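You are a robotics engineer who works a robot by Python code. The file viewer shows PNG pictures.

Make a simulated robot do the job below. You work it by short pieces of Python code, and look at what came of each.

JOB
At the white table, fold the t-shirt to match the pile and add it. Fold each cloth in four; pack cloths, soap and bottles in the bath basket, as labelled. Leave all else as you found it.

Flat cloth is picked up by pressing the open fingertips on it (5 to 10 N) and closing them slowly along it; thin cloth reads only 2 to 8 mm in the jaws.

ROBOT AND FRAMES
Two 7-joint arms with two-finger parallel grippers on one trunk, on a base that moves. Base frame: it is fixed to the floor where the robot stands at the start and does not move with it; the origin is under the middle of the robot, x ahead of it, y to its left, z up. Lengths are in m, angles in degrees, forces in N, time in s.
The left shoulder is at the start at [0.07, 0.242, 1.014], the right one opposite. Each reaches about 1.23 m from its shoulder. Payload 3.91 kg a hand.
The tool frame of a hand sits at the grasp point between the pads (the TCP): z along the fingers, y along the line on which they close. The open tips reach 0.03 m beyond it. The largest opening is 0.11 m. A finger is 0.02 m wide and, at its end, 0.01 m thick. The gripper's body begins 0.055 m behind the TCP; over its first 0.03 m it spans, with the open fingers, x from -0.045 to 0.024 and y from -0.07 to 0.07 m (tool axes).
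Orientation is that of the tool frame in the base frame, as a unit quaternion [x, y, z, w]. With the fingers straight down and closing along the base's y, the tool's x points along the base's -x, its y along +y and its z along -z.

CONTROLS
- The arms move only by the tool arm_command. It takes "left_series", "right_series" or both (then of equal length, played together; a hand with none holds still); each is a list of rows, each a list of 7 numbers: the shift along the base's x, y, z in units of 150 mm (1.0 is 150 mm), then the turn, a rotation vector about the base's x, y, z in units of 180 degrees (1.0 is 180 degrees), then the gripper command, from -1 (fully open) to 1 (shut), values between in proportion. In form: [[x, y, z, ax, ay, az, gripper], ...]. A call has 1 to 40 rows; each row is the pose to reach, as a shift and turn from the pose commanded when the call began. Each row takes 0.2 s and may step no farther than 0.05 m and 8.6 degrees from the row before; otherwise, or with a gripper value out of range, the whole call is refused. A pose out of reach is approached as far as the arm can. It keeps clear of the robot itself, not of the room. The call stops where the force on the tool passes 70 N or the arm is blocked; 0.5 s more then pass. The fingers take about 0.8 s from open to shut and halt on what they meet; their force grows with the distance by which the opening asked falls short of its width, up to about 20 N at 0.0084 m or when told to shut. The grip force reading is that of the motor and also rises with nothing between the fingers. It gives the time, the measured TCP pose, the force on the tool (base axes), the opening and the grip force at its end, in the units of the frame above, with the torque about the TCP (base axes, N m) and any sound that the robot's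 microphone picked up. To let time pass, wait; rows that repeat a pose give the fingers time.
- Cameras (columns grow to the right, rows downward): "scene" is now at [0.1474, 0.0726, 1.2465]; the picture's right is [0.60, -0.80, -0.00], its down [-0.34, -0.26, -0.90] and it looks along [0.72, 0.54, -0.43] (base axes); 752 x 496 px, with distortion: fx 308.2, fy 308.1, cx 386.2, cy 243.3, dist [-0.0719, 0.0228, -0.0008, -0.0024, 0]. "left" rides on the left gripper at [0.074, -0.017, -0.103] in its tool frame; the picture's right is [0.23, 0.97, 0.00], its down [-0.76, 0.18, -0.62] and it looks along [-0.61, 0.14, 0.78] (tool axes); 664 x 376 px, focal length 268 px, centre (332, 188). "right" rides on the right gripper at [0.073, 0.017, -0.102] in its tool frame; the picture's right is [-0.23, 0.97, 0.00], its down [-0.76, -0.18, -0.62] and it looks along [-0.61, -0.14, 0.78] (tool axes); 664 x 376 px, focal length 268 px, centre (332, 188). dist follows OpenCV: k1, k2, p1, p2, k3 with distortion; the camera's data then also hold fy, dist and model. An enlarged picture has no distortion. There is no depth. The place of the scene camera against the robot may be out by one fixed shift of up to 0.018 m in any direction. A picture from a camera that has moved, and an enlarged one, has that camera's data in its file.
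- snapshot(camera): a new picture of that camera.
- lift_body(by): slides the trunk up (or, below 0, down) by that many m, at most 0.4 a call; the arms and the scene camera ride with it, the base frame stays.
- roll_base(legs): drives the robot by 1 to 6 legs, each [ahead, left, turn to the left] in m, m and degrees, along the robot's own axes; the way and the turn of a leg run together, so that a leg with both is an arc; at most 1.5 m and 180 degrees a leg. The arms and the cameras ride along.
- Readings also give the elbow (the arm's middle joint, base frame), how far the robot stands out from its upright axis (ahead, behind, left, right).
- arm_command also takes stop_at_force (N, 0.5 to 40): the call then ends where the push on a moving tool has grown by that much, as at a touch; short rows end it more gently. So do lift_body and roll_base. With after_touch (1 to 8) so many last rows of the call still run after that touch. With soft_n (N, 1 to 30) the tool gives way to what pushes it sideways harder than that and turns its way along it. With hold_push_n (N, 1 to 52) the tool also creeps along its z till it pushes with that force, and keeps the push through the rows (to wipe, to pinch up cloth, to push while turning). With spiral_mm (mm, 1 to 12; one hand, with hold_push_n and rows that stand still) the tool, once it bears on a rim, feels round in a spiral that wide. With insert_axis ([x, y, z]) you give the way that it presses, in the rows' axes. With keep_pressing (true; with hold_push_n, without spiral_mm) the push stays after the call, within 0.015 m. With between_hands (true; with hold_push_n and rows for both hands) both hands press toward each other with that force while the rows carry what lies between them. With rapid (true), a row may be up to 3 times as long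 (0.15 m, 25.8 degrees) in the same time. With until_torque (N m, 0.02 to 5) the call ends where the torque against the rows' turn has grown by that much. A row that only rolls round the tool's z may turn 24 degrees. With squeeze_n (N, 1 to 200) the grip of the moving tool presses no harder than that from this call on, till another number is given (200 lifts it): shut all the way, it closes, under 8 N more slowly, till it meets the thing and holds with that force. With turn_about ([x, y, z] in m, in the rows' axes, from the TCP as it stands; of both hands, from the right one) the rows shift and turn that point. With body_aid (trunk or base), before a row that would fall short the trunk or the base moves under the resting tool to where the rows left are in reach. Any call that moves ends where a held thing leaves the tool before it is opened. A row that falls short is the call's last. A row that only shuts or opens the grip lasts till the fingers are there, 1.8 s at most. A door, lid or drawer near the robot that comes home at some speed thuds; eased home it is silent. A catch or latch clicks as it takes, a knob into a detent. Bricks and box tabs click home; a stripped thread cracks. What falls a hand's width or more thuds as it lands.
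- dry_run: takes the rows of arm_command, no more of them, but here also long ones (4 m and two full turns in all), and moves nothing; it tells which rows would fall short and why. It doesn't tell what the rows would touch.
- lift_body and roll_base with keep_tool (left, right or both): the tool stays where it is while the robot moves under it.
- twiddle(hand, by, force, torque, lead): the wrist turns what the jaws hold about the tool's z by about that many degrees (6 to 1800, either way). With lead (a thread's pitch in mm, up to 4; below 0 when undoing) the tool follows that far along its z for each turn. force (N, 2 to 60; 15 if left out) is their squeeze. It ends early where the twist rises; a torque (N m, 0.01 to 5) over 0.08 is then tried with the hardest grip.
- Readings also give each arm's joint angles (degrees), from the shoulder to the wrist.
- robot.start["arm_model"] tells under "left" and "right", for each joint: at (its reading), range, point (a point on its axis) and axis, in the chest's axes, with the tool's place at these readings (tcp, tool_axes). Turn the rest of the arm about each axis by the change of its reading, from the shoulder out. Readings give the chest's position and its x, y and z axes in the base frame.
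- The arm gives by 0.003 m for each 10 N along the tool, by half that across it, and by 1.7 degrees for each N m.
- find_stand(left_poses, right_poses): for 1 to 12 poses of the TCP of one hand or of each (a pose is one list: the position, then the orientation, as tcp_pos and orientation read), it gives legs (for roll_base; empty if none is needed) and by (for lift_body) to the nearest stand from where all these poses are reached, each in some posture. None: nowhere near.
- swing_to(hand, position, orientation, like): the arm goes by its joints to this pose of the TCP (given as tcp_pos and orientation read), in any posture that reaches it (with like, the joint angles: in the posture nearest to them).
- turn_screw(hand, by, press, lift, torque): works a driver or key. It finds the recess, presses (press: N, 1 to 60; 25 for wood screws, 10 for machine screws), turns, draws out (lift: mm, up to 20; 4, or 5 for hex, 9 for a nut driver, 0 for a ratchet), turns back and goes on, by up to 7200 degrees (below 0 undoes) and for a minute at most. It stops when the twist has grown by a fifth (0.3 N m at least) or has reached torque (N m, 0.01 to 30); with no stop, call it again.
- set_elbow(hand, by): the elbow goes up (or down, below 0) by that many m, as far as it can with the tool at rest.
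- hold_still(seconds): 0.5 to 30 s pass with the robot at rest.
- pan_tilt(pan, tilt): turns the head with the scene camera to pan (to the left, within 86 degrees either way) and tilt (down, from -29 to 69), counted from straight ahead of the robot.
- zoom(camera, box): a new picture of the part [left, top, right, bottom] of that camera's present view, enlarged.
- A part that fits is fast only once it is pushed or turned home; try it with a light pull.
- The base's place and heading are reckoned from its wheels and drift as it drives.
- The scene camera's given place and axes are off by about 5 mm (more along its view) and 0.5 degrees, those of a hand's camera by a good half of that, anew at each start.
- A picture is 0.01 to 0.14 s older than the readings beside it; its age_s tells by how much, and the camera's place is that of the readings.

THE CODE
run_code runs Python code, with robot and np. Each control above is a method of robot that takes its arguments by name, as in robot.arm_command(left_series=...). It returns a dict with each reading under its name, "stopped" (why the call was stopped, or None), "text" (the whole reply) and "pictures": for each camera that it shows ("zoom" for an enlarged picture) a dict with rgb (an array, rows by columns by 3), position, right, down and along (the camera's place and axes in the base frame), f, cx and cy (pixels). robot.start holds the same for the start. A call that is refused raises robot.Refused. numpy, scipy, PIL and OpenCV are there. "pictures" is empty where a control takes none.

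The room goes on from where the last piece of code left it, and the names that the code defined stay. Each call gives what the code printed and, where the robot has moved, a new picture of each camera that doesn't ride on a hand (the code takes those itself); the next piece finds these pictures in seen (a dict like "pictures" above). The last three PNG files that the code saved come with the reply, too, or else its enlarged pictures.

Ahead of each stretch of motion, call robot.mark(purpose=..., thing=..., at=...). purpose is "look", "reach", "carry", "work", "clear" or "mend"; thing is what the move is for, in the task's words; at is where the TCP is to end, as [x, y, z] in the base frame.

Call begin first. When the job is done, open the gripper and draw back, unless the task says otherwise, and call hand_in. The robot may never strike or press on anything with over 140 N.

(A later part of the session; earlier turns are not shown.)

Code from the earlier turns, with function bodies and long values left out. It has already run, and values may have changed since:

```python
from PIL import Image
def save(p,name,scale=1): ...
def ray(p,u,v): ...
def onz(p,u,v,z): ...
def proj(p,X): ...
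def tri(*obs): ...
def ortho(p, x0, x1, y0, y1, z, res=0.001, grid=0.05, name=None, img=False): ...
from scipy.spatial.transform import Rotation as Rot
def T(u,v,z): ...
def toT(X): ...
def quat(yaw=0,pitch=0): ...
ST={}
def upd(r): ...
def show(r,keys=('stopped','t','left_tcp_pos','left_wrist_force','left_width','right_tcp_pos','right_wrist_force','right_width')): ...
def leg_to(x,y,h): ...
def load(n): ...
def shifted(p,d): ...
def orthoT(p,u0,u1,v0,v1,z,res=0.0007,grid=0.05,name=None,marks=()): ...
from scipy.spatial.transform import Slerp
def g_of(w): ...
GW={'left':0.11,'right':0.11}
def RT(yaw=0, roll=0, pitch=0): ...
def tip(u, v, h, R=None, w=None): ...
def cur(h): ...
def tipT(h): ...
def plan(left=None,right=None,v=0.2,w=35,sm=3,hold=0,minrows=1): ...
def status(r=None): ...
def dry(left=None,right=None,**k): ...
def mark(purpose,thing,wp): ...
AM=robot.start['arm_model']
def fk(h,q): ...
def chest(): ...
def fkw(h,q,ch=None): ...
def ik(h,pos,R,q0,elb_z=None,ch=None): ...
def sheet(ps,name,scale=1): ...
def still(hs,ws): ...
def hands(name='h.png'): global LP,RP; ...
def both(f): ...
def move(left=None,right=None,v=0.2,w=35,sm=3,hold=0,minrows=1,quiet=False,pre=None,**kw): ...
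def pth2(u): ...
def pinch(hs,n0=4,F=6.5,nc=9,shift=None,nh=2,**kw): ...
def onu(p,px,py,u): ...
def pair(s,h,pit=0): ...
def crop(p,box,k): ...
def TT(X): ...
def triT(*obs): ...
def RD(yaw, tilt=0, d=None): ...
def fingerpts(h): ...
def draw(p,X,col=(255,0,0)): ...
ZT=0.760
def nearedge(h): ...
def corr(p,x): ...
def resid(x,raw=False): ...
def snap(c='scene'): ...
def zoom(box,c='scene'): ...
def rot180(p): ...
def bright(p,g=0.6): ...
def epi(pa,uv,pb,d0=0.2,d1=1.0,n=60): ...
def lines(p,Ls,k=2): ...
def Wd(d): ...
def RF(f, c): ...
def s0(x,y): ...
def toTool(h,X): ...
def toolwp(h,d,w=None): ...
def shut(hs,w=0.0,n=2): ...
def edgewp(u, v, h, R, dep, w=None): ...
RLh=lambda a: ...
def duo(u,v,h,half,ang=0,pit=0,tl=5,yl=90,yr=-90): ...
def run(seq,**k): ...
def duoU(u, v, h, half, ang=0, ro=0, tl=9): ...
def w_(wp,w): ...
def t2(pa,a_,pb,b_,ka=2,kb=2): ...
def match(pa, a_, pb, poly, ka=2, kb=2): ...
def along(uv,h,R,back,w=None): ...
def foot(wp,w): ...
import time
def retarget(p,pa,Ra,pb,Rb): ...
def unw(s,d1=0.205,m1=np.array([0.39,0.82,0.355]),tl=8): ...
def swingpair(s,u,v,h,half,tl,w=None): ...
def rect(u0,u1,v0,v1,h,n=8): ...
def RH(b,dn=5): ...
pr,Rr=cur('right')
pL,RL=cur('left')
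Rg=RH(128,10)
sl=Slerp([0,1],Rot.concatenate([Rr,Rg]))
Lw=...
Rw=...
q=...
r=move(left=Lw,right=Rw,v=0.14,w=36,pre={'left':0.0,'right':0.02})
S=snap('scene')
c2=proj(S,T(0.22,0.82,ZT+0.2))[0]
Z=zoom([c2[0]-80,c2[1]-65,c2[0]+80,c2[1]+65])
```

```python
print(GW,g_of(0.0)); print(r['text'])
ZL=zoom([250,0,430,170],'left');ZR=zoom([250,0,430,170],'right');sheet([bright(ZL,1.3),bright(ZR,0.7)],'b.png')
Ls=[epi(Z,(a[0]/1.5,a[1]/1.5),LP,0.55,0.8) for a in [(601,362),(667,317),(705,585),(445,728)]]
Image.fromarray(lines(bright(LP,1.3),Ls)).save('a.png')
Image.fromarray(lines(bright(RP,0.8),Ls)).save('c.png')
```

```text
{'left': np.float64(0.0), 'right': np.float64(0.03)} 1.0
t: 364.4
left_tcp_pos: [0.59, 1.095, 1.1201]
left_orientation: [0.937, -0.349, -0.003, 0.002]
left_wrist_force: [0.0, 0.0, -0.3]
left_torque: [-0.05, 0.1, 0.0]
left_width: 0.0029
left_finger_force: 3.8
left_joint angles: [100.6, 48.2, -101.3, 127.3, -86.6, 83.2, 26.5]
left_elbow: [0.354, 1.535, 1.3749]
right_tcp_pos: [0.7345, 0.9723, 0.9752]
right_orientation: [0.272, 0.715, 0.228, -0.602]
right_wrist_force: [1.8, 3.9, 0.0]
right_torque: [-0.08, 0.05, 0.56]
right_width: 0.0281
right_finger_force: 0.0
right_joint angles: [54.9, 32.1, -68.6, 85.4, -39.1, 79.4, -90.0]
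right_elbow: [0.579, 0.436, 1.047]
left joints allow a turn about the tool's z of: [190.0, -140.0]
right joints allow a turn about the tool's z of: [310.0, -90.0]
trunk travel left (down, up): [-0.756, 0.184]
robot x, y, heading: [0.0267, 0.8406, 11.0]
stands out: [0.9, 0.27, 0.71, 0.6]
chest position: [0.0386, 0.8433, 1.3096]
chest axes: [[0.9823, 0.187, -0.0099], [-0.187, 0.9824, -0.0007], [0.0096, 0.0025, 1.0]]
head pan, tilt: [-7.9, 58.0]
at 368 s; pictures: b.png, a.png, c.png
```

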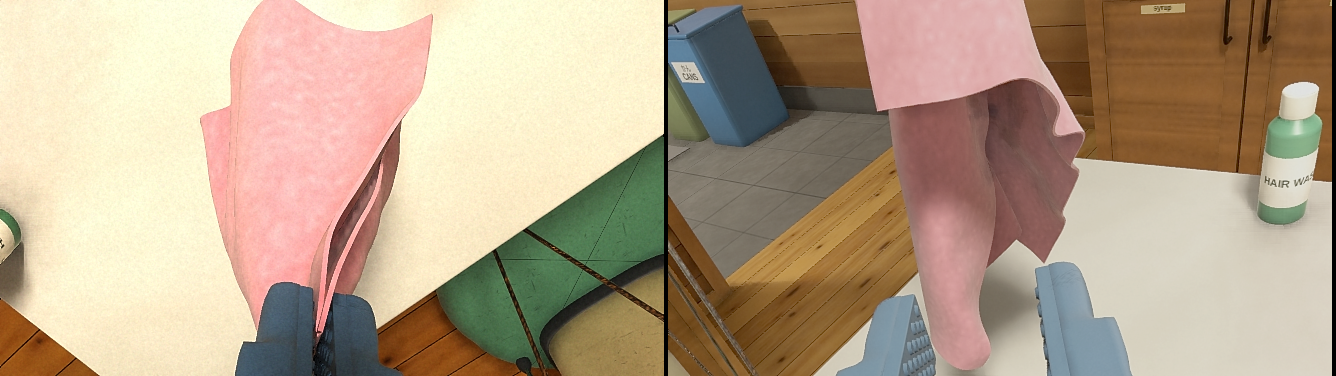

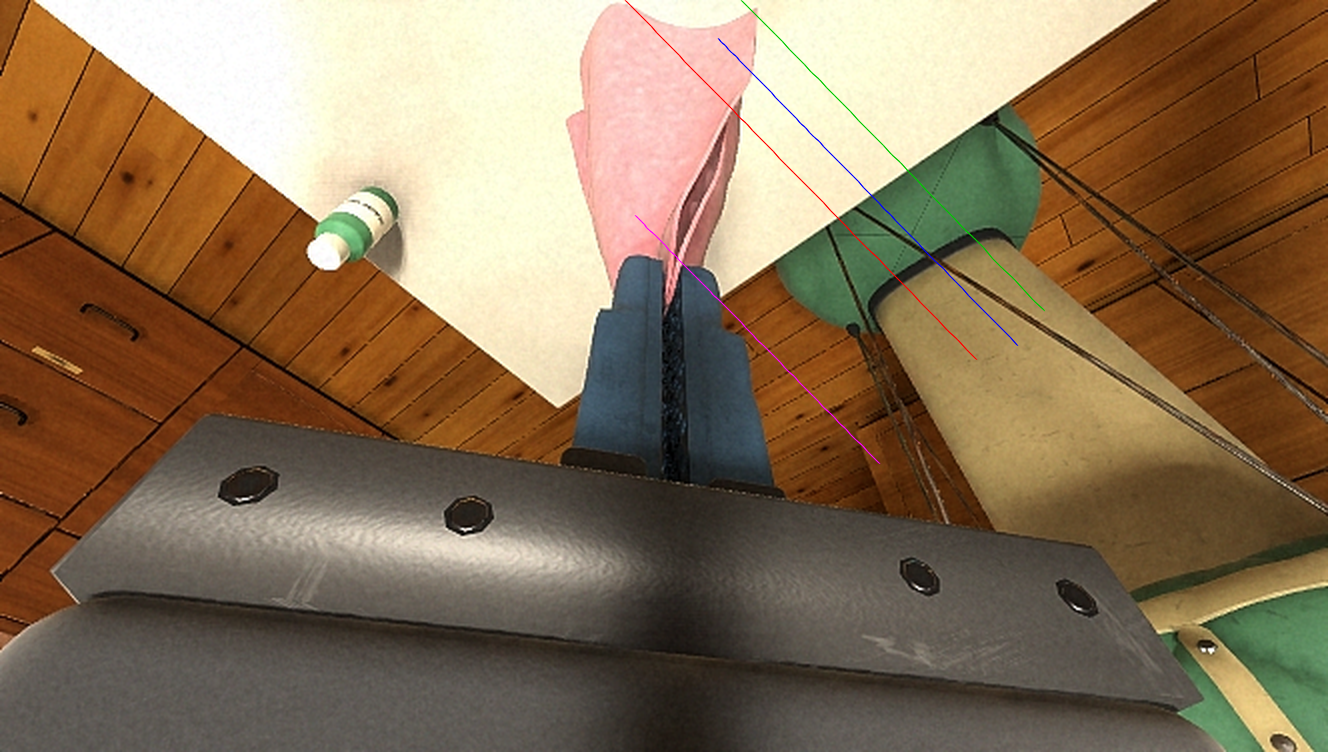

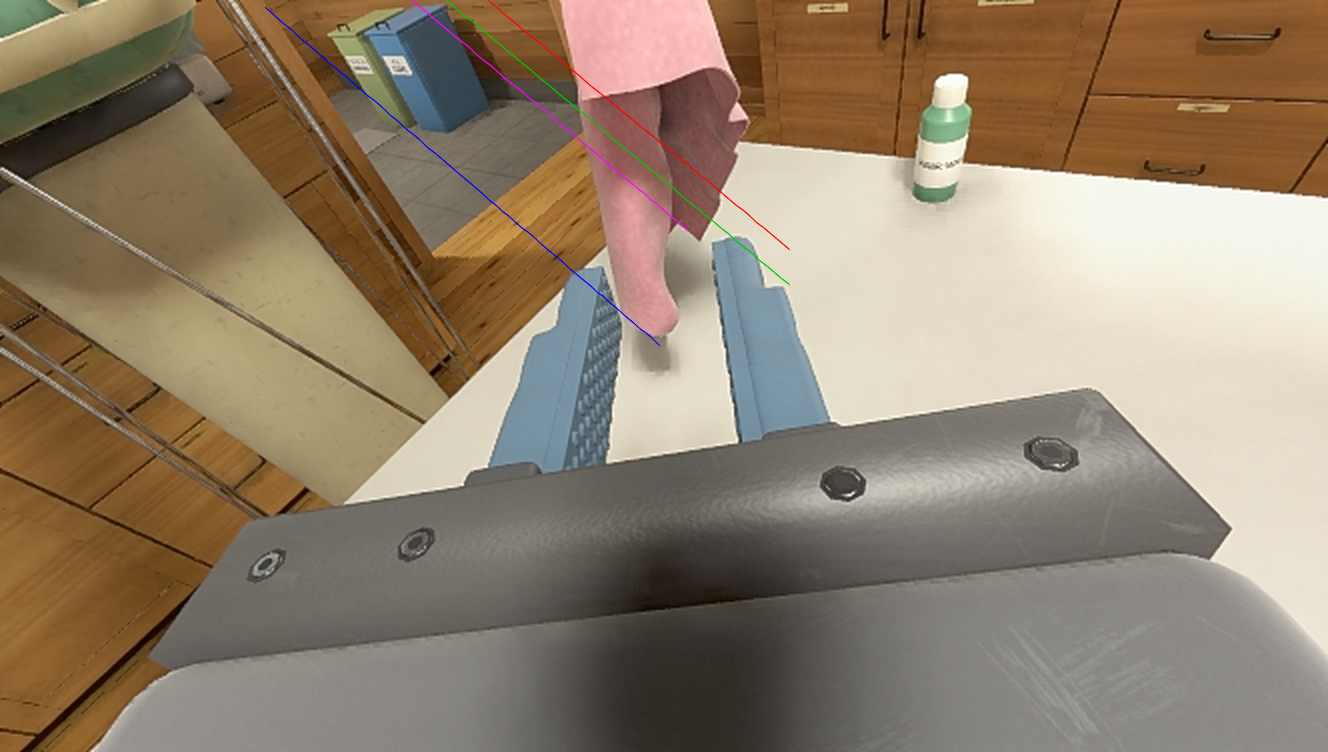

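```python
print('C',t2(ZL,(433,14),Z,(667,317),1,1.5),t2(ZR,(877-668,110),Z,(667,317),1,1.5))
sideL=[(433,14),(405,26),(370,32),(335,27),(310,13),(293,0)]
sideR=[(209,110),(250,104),(290,95),(325,84),(355,78),(380,88),(392,115)]
for a in sideR[1:]: print('side',a,match(ZR,a,ZL,sideL,1,1))
topL=[(433,14),(428,60),(421,90),(395,125),(360,180),(335,225),(322,270),(319,330)]
for a in [(640,293),(600,262),(560,222),(520,185),(480,155)]: print('halfedge',a,match(Z,a,ZL,topL,1.5,1))
print('B',match(Z,(601,362),ZL,[(402,115),(385,160),(365,210),(345,260),(330,300)],1.5,1))
print('lobe',t2(Z,(705,585),ZR,(965-668,368),1.5,1))
```

```text
C (array([0.219 , 0.7748, 0.2295]), [0.002, 0.002]) (array([0.2169, 0.7765, 0.2315]), [0.0003, 0.0003])
side (250, 104) (array([0.226 , 0.7878, 0.2289]), np.float64(0.0001), array([383.,  30.]))
side (290, 95) (array([0.2352, 0.7987, 0.2273]), np.float64(0.0), array([340.,  28.]))
side (325, 84) (array([0.2469, 0.8046, 0.2286]), np.float64(0.0001), array([304.,   9.]))
side (355, 78) (array([0.2534, 0.8078, 0.2285]), np.float64(0.0062), array([293.,   0.]))
side (380, 88) (array([0.2565, 0.8102, 0.2234]), np.float64(0.0139), array([293.,   0.]))
side (392, 115) (array([0.2574, 0.8115, 0.2135]), np.float64(0.0167), array([293.,   0.]))
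halfedge (640, 293) (array([0.2131, 0.7825, 0.2491]), np.float64(0.0001), array([427.,  63.]))
halfedge (600, 262) (array([0.2115, 0.7924, 0.2683]), np.float64(0.0001), array([412., 103.]))
halfedge (560, 222) (array([0.2134, 0.8018, 0.2874]), np.float64(0.0002), array([388., 136.]))
halfedge (520, 185) (array([0.2144, 0.8106, 0.3048]), np.float64(0.0002), array([364., 173.]))
halfedge (480, 155) (array([0.214 , 0.8197, 0.3198]), np.float64(0.0001), array([339., 218.]))
B (array([0.1984, 0.8012, 0.2307]), np.float64(0.0001), array([397., 129.]))
lobe (array([0.1966, 0.7919, 0.0819]), [0.0006, 0.0006])
at 368 s; pictures: none, as the robot has not moved
```

```python
piv=np.array([0.1993,0.8396]);newp=np.array([0.19,0.84])
def rot2(x,a): a=np.radians(a);return np.array([[np.cos(a),-np.sin(a)],[np.sin(a),np.cos(a)]])@x
Cn=newp+rot2(np.array([0.2145,0.780])-piv,70);print(Cn)
Rg=RH(125,5);dv=np.array([np.cos(np.radians(125)),np.sin(np.radians(125))])
pg=Cn-0.03*dv
Lw=[tip(0.195,0.84,0.33,RT(168)),tip(*newp,0.33,RT(198))]
Rw=[tip(0.30,0.745,0.23,RH(127,8),0.03),tip(*pg,0.247,Rg,0.03)]
dry(left=Lw,right=Rw,v=0.1,w=36)
r=move(left=Lw,right=Rw,v=0.1,w=36,sm=4)
time.sleep(1.5)
S=snap('scene');c2=proj(S,T(0.24,0.83,ZT+0.25))[0];Z=zoom([c2[0]-55,c2[1]-45,c2[0]+55,c2[1]+45]); save(bright(Z,0.7),'a.png',1.5)
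ZL=zoom([220,0,460,170],'left');ZR=zoom([240,0,420,190],'right');sheet([bright(ZL,1.2),bright(ZR,0.8)],'b.png')
```

```text
[0.25120439 0.83389893]
12 rows: every row is in reach
left tip [0.19   0.8413 0.3304] F [0.2, 0.0, -0.6] w 0.0029 gf 4.1 q [101.6, 48.6, -102.3, 128.6, -86.7, 82.4, 97.3] elb [0.05 1.32 1.38]
right tip [0.2685 0.8102 0.2473] F [1.7, 4.0, 0.0] w 0.0281 gf 0.0 q [54.1, 27.2, -68.4, 89.8, -38.1, 70.1, -85.5] elb [0.08 0.24 1.03]
at 372 s; pictures: scene, a.png, b.png
```

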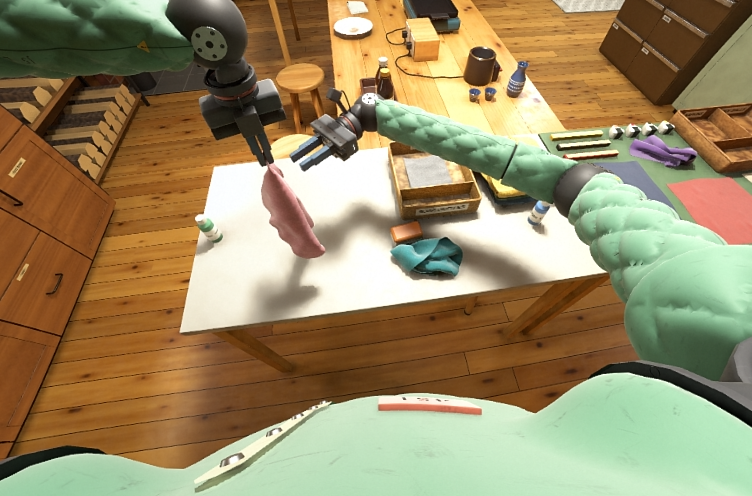

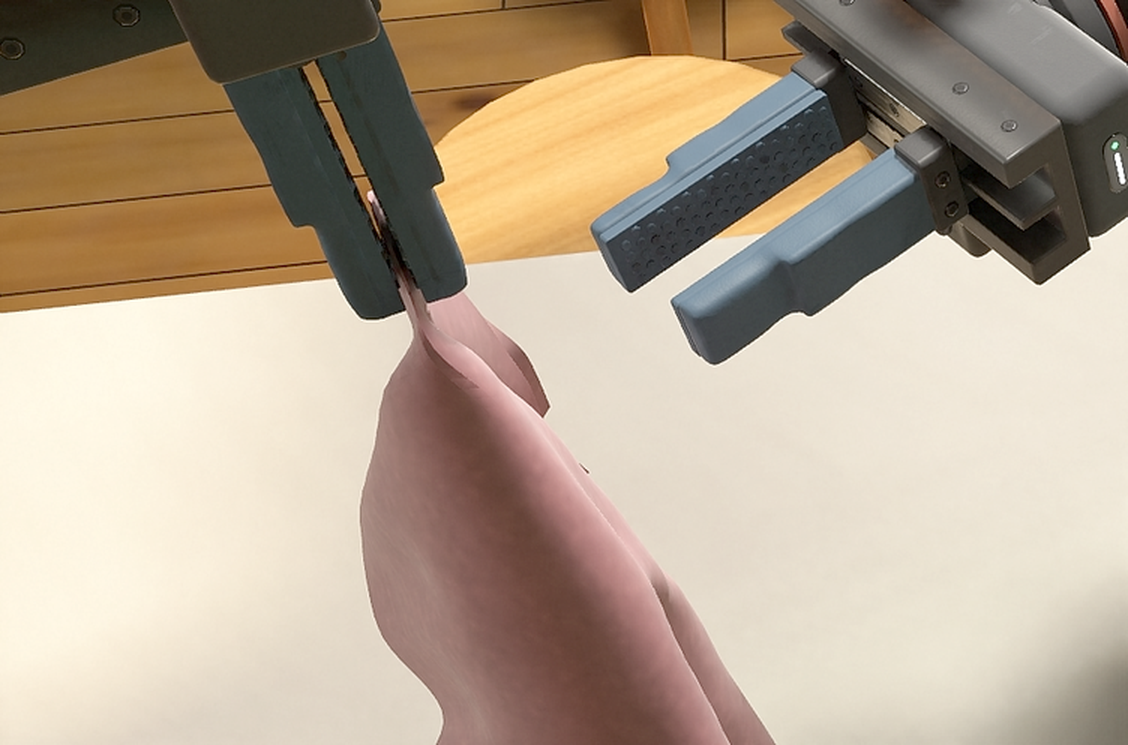

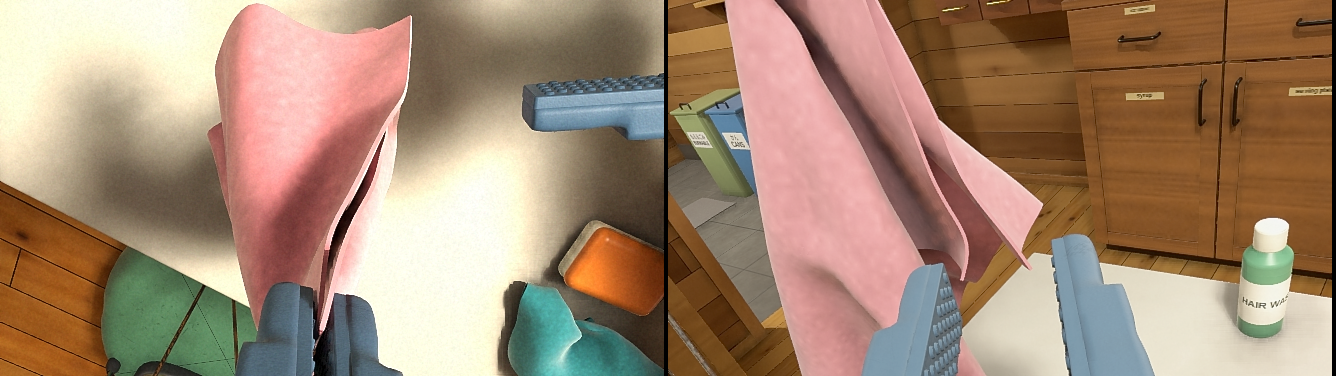

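```python
X,e=tri((ZL,411,16),(ZR,362,268),(Z,549/1.5,407/1.5));print('C',TT(X),e,toTool('right',X))
topL=[(411,16),(409,60),(404,98),(385,130),(355,190),(333,240),(322,290)]
sideL=[(411,16),(385,27),(350,34),(315,30),(285,17),(262,4),(240,8),(222,35)]
for a in [(340,240),(315,205),(292,170),(272,125),(240,70)]:
    m=match(ZR,a,ZL,topL,1,1);print('half',m,toTool('right',T(m[0][0],m[0][1],ZT+m[0][2])))
for a in [(357,245),(364,225),(374,205)]:
    m=match(ZR,a,ZL,sideL,1,1);print('side',m,toTool('right',T(m[0][0],m[0][1],ZT+m[0][2])))
m=t2(ZR,(295,278),Z,(588,472),1,1.5);print('B',m,toTool('right',T(m[0][0],m[0][1],ZT+m[0][2])))
for a in [(300,245),(280,205),(255,160)]:
    m=match(ZR,a,ZL,[(398,112),(380,160),(360,210),(340,255),(330,300)],1,1);print('Bedge',m,toTool('right',T(m[0][0],m[0][1],ZT+m[0][2])))
```

```text
C [0.2534 0.8427 0.2296] [0.0017, 0.0013, 0.0014] [-0.0146  0.0066  0.0366]
half (array([0.2483, 0.8402, 0.243 ]), np.float64(0.0001), array([410.,  48.])) [-0.0012  0.0009  0.0364]
half (array([0.2427, 0.839 , 0.2561]), np.float64(0.0001), array([407.,  74.])) [ 0.012  -0.0044  0.0375]
half (array([0.2377, 0.8385, 0.268 ]), np.float64(0.0), array([404.,  99.])) [ 0.024  -0.0088  0.039 ]
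half (array([0.2325, 0.841 , 0.2808]), np.float64(0.0001), array([390., 121.])) [ 0.0372 -0.0117  0.0429]
half (array([0.224 , 0.8434, 0.296 ]), np.float64(0.0001), array([370., 159.])) [ 0.0529 -0.0173  0.0485]
side (array([0.2445, 0.853 , 0.2324]), np.float64(0.0), array([367.,  31.])) [-0.0107  0.0052  0.0499]
side (array([0.2345, 0.8724, 0.2281]), np.float64(0.0), array([300.,  24.])) [-0.0131  0.0083  0.0718]
side (array([0.2331, 0.8835, 0.2306]), np.float64(0.0), array([268.,   8.])) [-0.0098  0.0136  0.0814]
B (array([0.2284, 0.8323, 0.2282]), [0.001, 0.001]) [-0.0156 -0.0199  0.0427]
Bedge (array([0.2329, 0.8336, 0.2429]), np.float64(0.0042), array([398., 112.])) [-0.0011 -0.0155  0.0399]
Bedge (array([0.2311, 0.835 , 0.2572]), np.float64(0.0001), array([396., 118.])) [ 0.0133 -0.0162  0.0408]
Bedge (array([0.2252, 0.8363, 0.2718]), np.float64(0.0001), array([386., 145.])) [ 0.0282 -0.0203  0.0441]
at 372 s; pictures: none, as the robot has not moved
```

```python
pr,Rr=cur('right');t0=pr+0.03*Rr.apply([0,0,1]);Rn=Rr*Rot.from_euler('z',-12,degrees=True)
def tw(d): return (t0+Rr.apply(d)-0.03*Rn.apply([0,0,1]),Rn,0.028)
r=move(right=[tw([0.001,0.0102,0.02]),tw([0.001,0.0102,0.066])],v=0.05,w=25,sm=2)
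time.sleep(0.4)
ZL=zoom([220,0,460,170],'left');ZR=zoom([250,60,410,220],'right');sheet([bright(ZL,1.0),bright(ZR,0.8)],'b.png')
Z=zoom([c2[0]-55,c2[1]-45,c2[0]+55,c2[1]+45]); save(bright(Z,0.7),'a.png',1.2)
```

```text
left tip [0.1901 0.8411 0.3304] F [-0.2, -0.5, -0.6] w 0.0029 gf 2.9 q [101.6, 48.5, -102.4, 128.6, -86.7, 82.4, 97.3] elb [0.05 1.32 1.38]
right tip [0.2384 0.8696 0.242 ] F [1.2, 4.2, -0.4] w 0.0281 gf 0.0 q [51.9, 23.0, -68.0, 91.3, -42.3, 66.1, -94.9] elb [0.08 0.27 1.01]
at 375 s; pictures: scene, b.png, a.png
```

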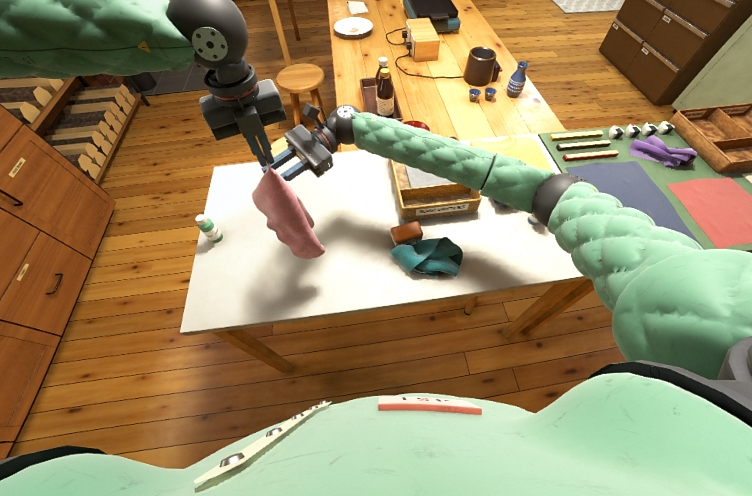

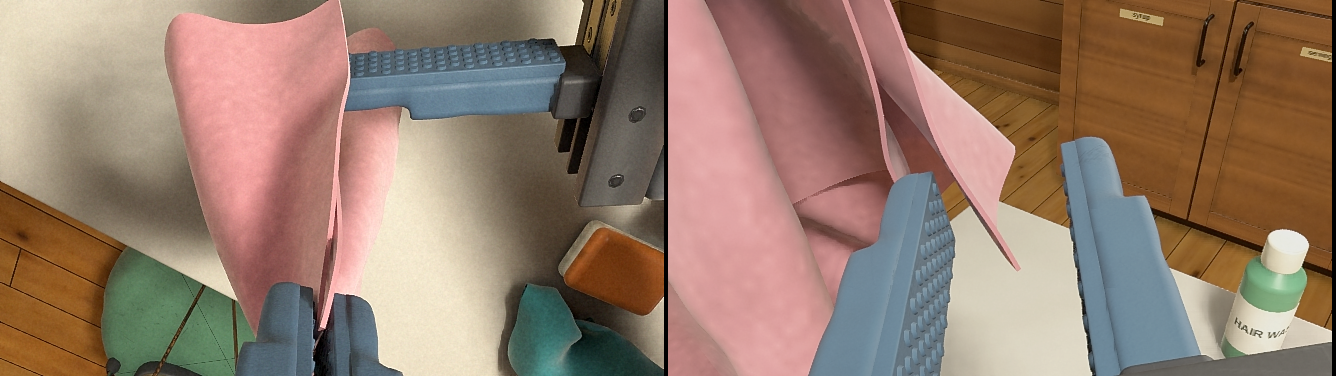

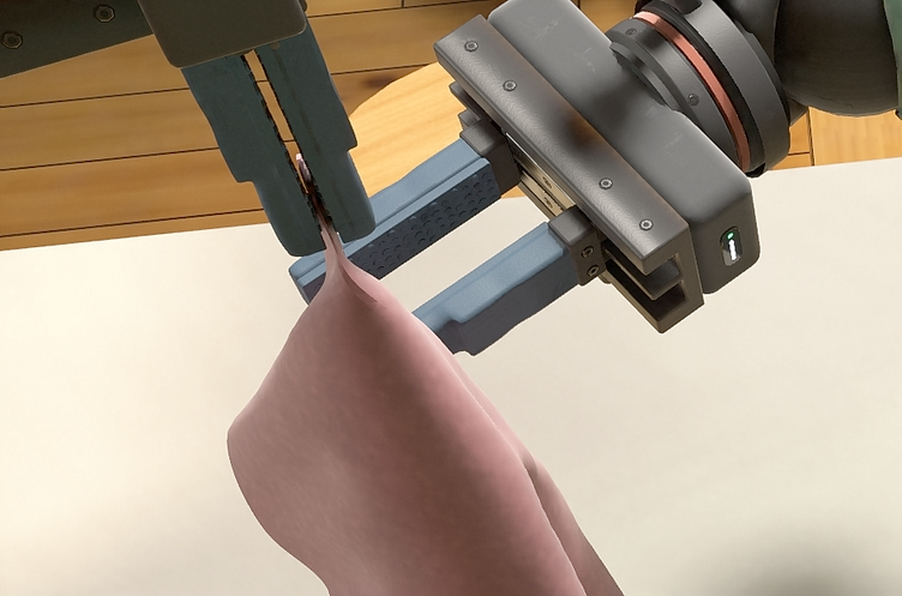

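```python
X,e=tri((ZL,338,1),(ZR,1020-668,269));print('C',TT(X),e,toTool('right',X))
r=move(right=[toolwp('right',[-0.001,0.010,-0.004],0.028)],v=0.03,sm=2)
time.sleep(0.6)
ZL=zoom([220,0,460,170],'left');ZR=zoom([250,60,410,220],'right');sheet([bright(ZL,1.0),bright(ZR,0.8)],'b.png')
```

```text
C [0.246  0.8651 0.2295] [0.0002, 0.0002] [-0.0136  0.0007 -0.007 ]
left tip [0.19   0.8412 0.3304] F [0.0, -0.2, -0.5] w 0.0029 gf 3.6 q [101.6, 48.5, -102.4, 128.6, -86.7, 82.4, 97.3] elb [0.05 1.32 1.38]
right tip [0.2482 0.8724 0.2436] F [1.4, 4.0, -0.5] w 0.0281 gf 0.1 q [52.4, 22.2, -67.7, 89.8, -42.2, 66.9, -95.1] elb [0.08 0.28 1.01]
at 376 s; pictures: scene, b.png
```

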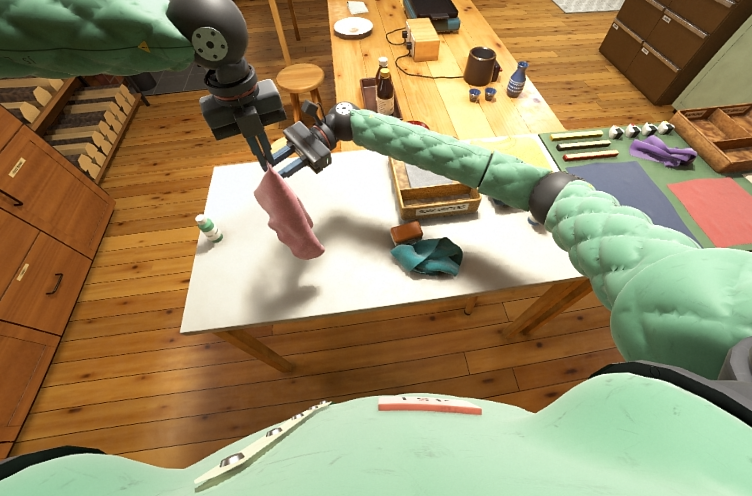

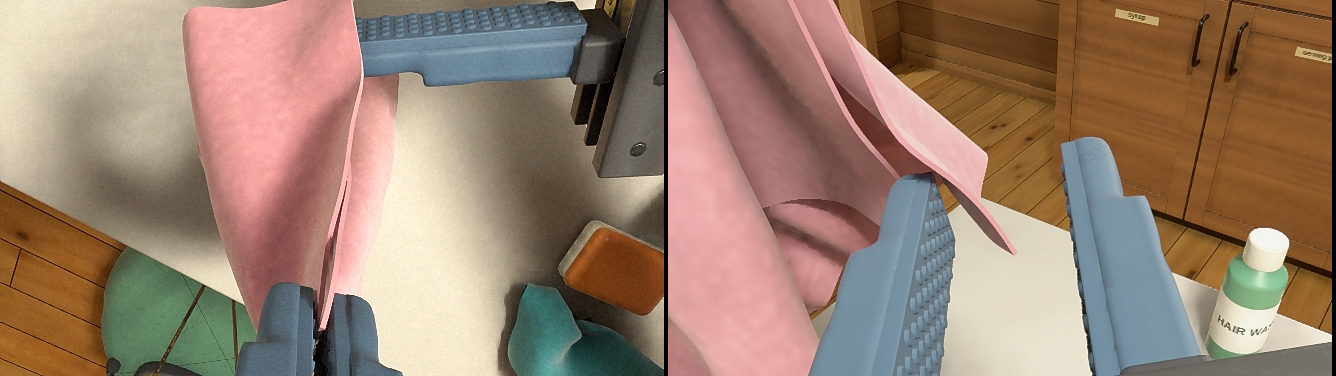

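```python
r=move(right=[tw([-0.018,0.015,0.056]),tw([-0.030,0.012,0.064])],v=0.04,sm=2)
time.sleep(0.8)
ZL=zoom([220,0,460,170],'left');ZR=zoom([250,20,410,180],'right');sheet([bright(ZL,1.0),bright(ZR,0.8)],'b.png')
```

```text
left tip [0.19   0.8414 0.3304] F [0.2, 0.2, -0.9] w 0.0029 gf 3.6 q [101.6, 48.5, -102.4, 128.6, -86.7, 82.4, 97.3] elb [0.05 1.32 1.38]
right tip [0.2436 0.8667 0.2123] F [1.7, 4.0, -0.4] w 0.0281 gf 0.0 q [50.7, 22.5, -68.2, 88.8, -43.0, 67.5, -96.8] elb [0.07 0.28 1.  ]
at 379 s; pictures: scene, b.png
```

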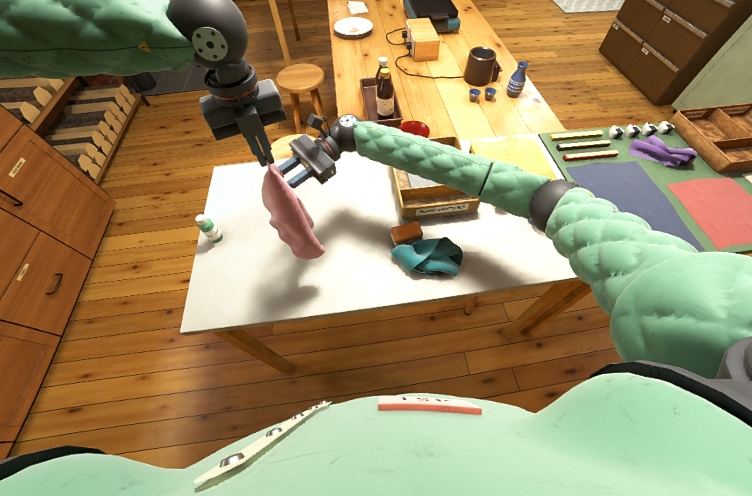

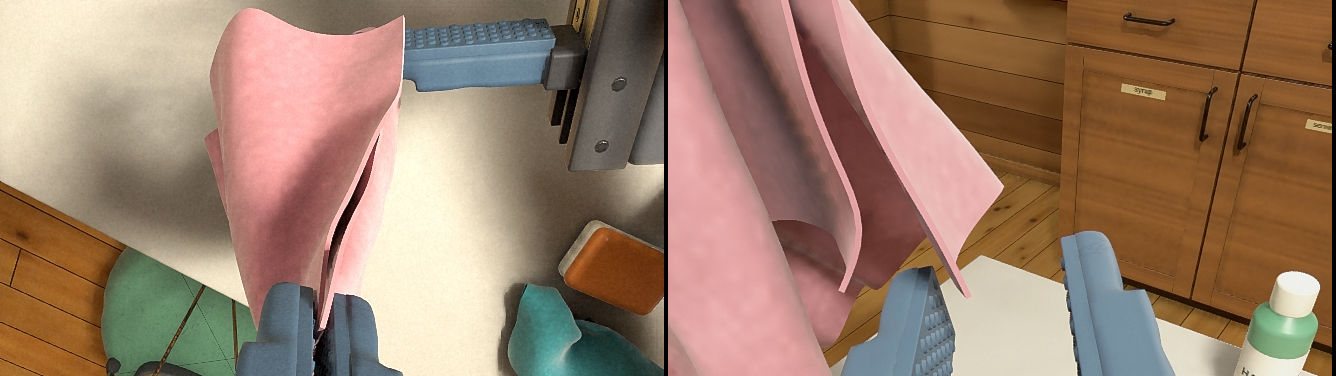

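```python
X,e=tri((ZL,404,16),(ZR,968-668,297));print('C',TT(X),e,toTool('right',X))
r=move(right=[tw([-0.001,0.0105,0.067])],v=0.04,sm=2)
time.sleep(0.4)
ZL=zoom([220,0,460,170],'left');ZR=zoom([250,60,410,220],'right');sheet([bright(ZL,1.0),bright(ZR,0.8)],'b.png')
```

```text
C [0.2529 0.8439 0.2303] [0.0013, 0.0013] [ 0.0166 -0.0023 -0.0255]
left tip [0.19   0.8412 0.3304] F [0.1, 0.2, -1.0] w 0.0029 gf 4.0 q [101.6, 48.5, -102.4, 128.6, -86.7, 82.4, 97.3] elb [0.05 1.32 1.38]
right tip [0.238  0.8709 0.2404] F [1.5, 3.9, -0.5] w 0.0281 gf 0.0 q [51.5, 22.7, -67.5, 91.2, -42.9, 66.4, -94.6] elb [0.08 0.28 1.  ]
at 382 s; pictures: scene, b.png
```

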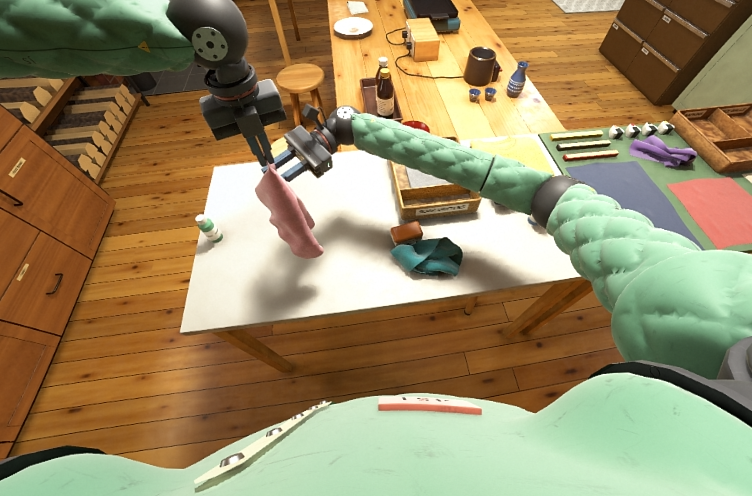

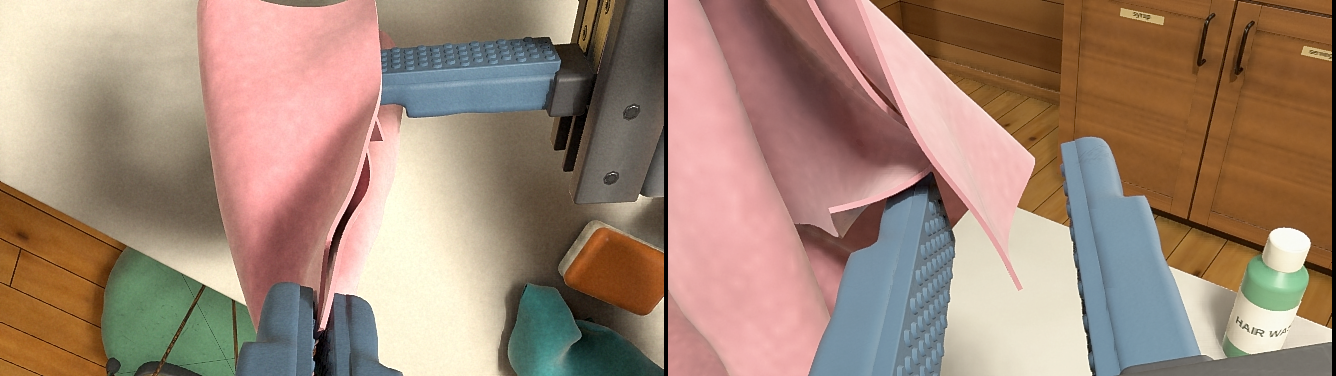

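```python
m=match(ZR,(295,222),ZL,[(377,0),(381,50),(381,100),(370,140),(350,190)],1,1);print(m,toTool('right',T(m[0][0],m[0][1],ZT+m[0][2])))
m=match(ZR,(265,172),ZL,[(377,0),(381,50),(381,100),(370,140),(350,190)],1,1);print(m,toTool('right',T(m[0][0],m[0][1],ZT+m[0][2])))
m=match(ZR,(325,245),ZL,[(377,-30),(377,0),(381,50),(381,100),(370,140),(350,190)],1,1);print(m,toTool('right',T(m[0][0],m[0][1],ZT+m[0][2])))
ZR2=zoom([265,100,375,190],'right');save(bright(ZR2,0.8),'b.png',1.6)
```

```text
(array([0.2434, 0.8487, 0.2515]), np.float64(0.0001), array([381.,  50.])) [ 0.0109 -0.0063 -0.0221]
(array([0.2387, 0.8466, 0.2626]), np.float64(0.0001), array([381.,  76.])) [ 0.0228 -0.0089 -0.022 ]
(array([0.2481, 0.8521, 0.2454]), np.float64(0.0001), array([379.,  26.])) [ 0.0037 -0.0019 -0.0215]
at 382 s; pictures: b.png
```

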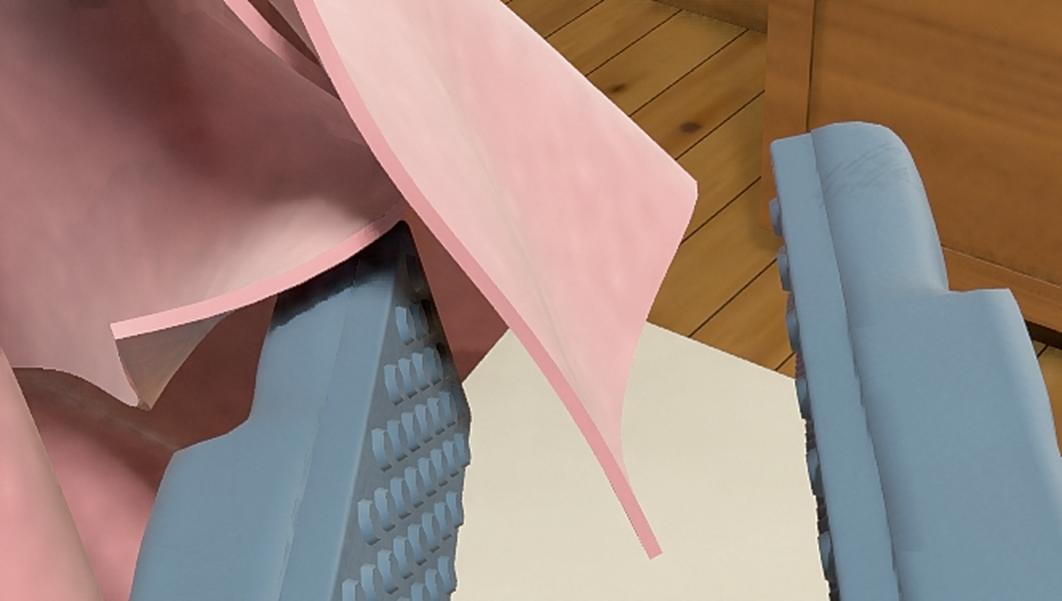

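```python
r=move(right=[toolwp('right',[0,-0.003,0.003],0.0)],v=0.05,sm=2,minrows=3,hold=2)
ZL=zoom([220,0,460,170],'left');ZR=zoom([250,60,410,220],'right');sheet([bright(ZL,1.0),bright(ZR,0.8)],'b.png')
```

```text
left tip [0.19   0.8413 0.3304] F [-0.1, -0.1, -1.1] w 0.0029 gf 3.9 q [101.5, 48.5, -102.4, 128.6, -86.7, 82.3, 97.3] elb [0.05 1.32 1.38]
right tip [0.2341 0.8717 0.2393] F [1.0, 4.2, -0.5] w 0.0018 gf 20.0 q [51.7, 22.9, -68.2, 91.6, -42.5, 65.8, -94.7] elb [0.08 0.27 1.01]
at 383 s; pictures: scene, b.png
```

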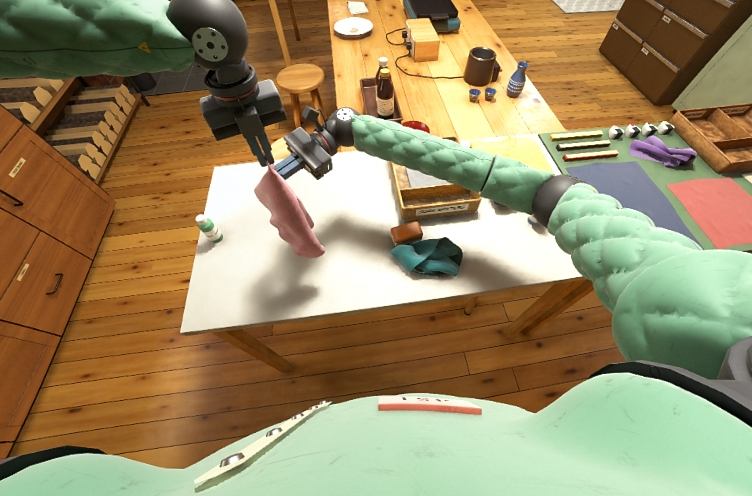

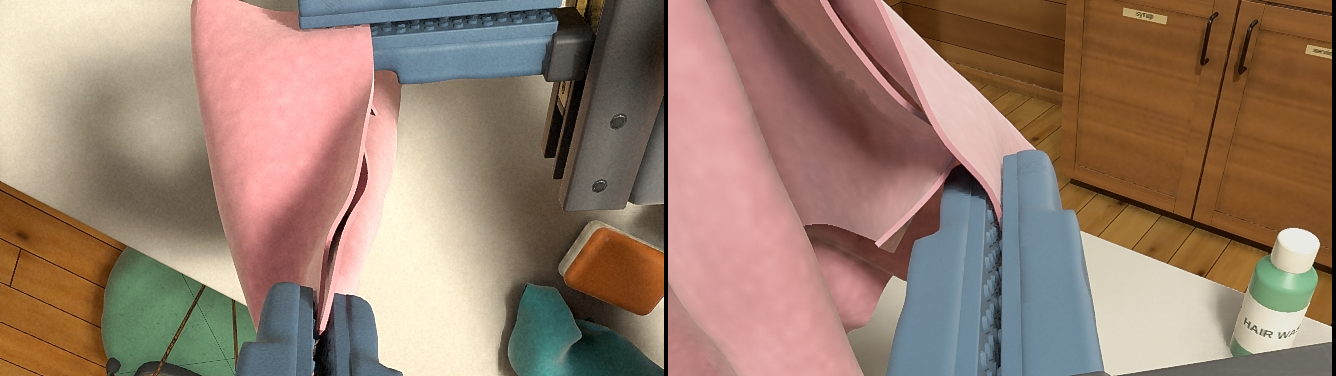

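```python
pr,Rr=cur('right')
def pairM(M,yaw,br,rad,dh,R):
    c_=np.array(M)+np.array([rad*np.cos(np.radians(br)),rad*np.sin(np.radians(br)),dh])
    return tip(*M,RT(yaw)),edgewp(*c_,R,0.023)
seq=[pairM((0.22,0.86,0.33),150,0,0.062,-0.075,RH(125,8)),
     pairM((0.27,0.89,0.33),105,-20,0.07,-0.06,RH(122,14)),
     pairM((0.32,0.92,0.32),60,-55,0.078,-0.045,RH(115,24)),
     pairM((0.37,0.95,0.31),20,-85,0.085,-0.025,RH(108,33))]
q=np.array(ST['right_joint angles'])
for a,w in seq:
    o=ik('right',w[0],w[1],q);q=o[0];print(o)
dry(left=[a for a,b in seq],right=[b for a,b in seq],v=0.12,w=36)
```

```text
(array([ 57.,  21., -71.,  86., -41.,  67., -83.]), 0.0, 0.0, array([0.11, 0.29, 1.04]))
(array([ 62.,  19., -72.,  81., -44.,  67., -81.]), 0.0, 0.0, array([0.14, 0.3 , 1.07]))
(array([ 67.,  21., -76.,  83., -51.,  61., -73.]), 0.0, 0.0, array([0.15, 0.29, 1.11]))
(array([ 72.,  22., -81.,  86., -59.,  55., -62.]), 0.0, 0.0, array([0.16, 0.28, 1.16]))
27 rows: every row is in reach
at 383 s; pictures: scene
```

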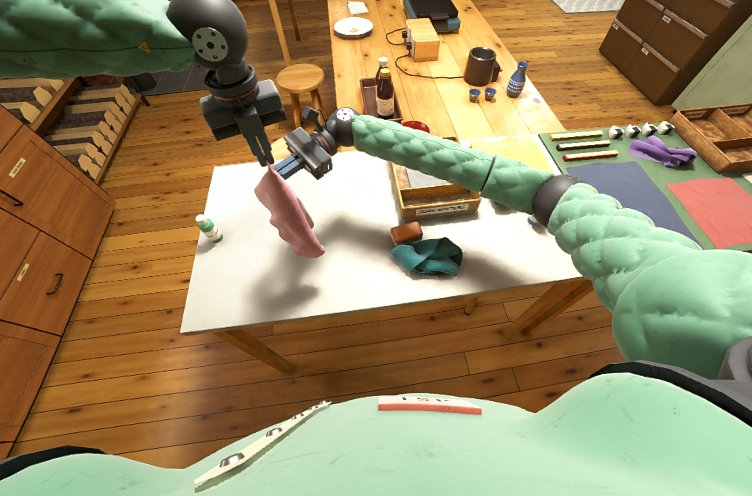

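```python
mark('mend','open the pink cloth out again',seq[-1][1])
r=run(seq,v=0.12,w=36)
time.sleep(1.2)
S=snap('scene');c2=proj(S,T(0.37,0.92,ZT+0.18))[0];Z=zoom([c2[0]-80,c2[1]-65,c2[0]+80,c2[1]+65]); save(bright(Z,0.7),'a.png',1.5);hands()
```

```text
left tip [0.3689 0.9494 0.3093] F [-0.2, -0.4, -0.5] w 0.0029 gf 4.0 q [97.7, 50.5, -101.1, 105.7, -87.0, 83.5, -104.9] elb [0.04 1.33 1.35]
right tip [0.3716 0.8838 0.2722] F [0.8, 3.5, 0.2] w 0.0018 gf 19.7 q [72.8, 22.6, -81.2, 87.1, -58.9, 54.4, -61.2] elb [0.16 0.28 1.16]
at 391 s; pictures: scene, a.png, h.png
```

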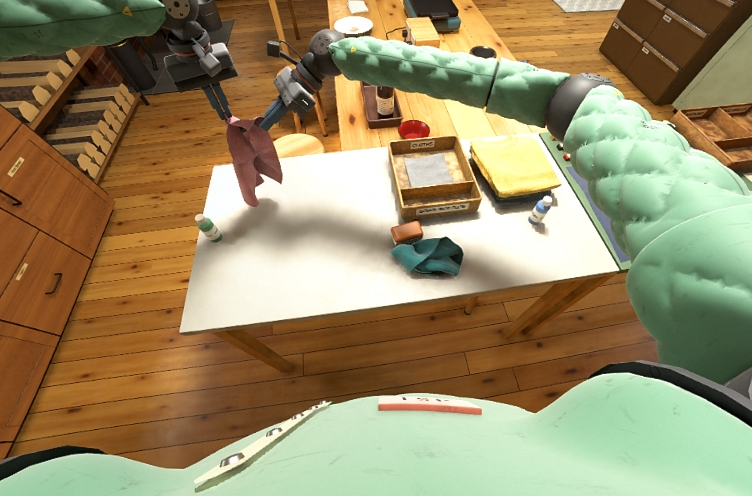

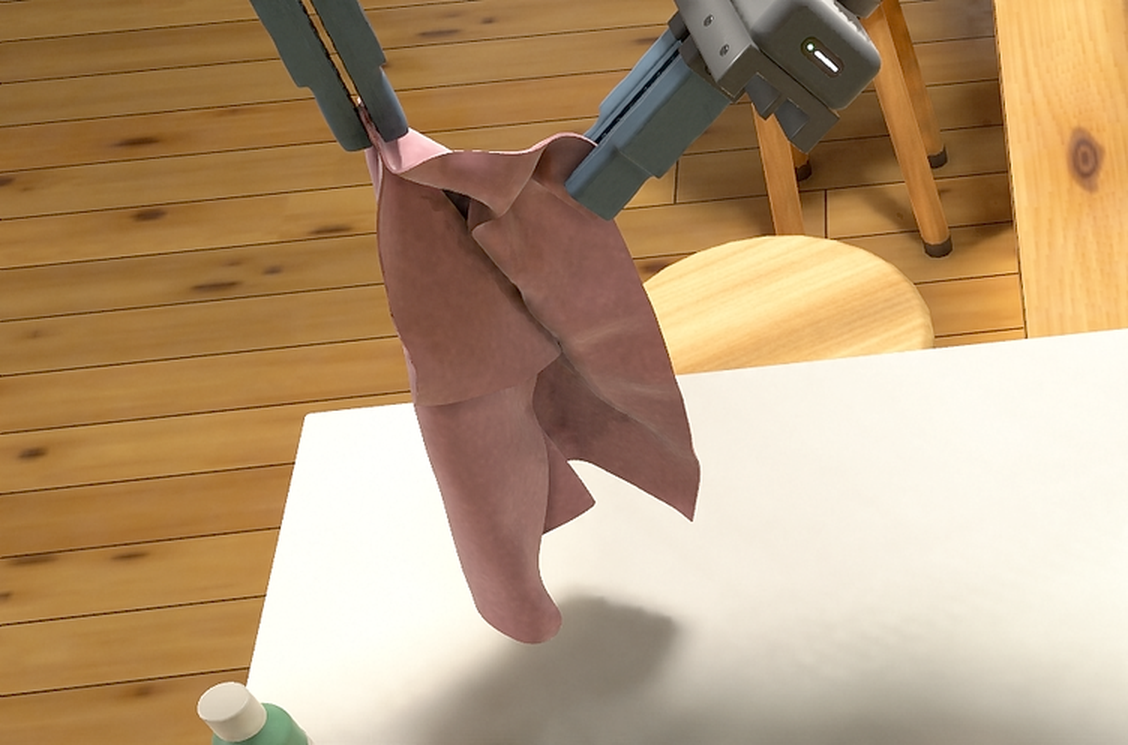

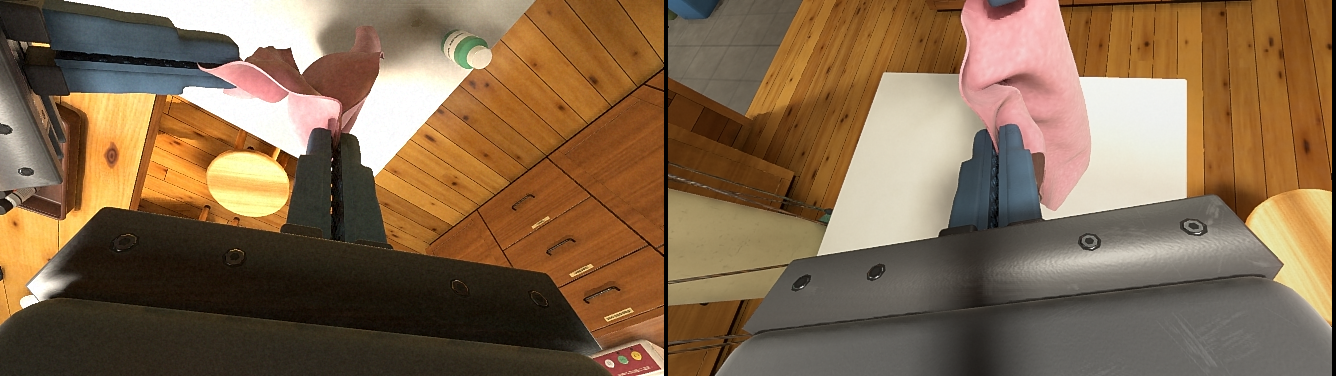

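```python
Rq=RH(105,35)
seq=[pairM((0.395,0.96,0.27),12,-88,0.087,-0.02,Rq),pairM((0.33,0.96,0.21),4,-90,0.09,-0.015,Rq),pairM((0.22,0.96,0.145),0,-90,0.09,-0.01,Rq),
     pairM((0.15,0.955,0.118),0,-90,0.09,-0.005,Rq),pairM((0.13,0.90,0.07),0,-90,0.09,0.01,Rq),pairM((0.125,0.835,0.025),0,-90,0.085,0.035,Rq)]
dry(left=[a for a,b in seq],right=[b for a,b in seq],v=0.11,w=36)
mark('mend','lay the second corner of the pink cloth on the table',seq[-1][0])
r=run(seq,v=0.11,w=36)
S=snap('scene');c2=proj(S,T(0.22,0.88,ZT))[0];Z=zoom([c2[0]-90,c2[1]-65,c2[0]+90,c2[1]+65]); save(bright(Z,0.8),'a.png',1.5);hands()
```

```text
25 rows: every row is in reach
left tip [0.1252 0.8341 0.0258] F [0.1, -0.8, 0.2] w 0.0036 gf 5.1 q [75.1, 45.2, -111.9, 124.6, -118.8, 70.3, -93.4] elb [0.06 1.3  1.19]
right tip [0.1194 0.7673 0.0474] F [0.2, 4.4, -0.9] w 0.0018 gf 20.3 q [60.3, 40.3, -99.1, 113.7, -79.4, 29.9, -55.8] elb [0.04 0.13 1.09]
at 397 s; pictures: scene, a.png, h.png
```

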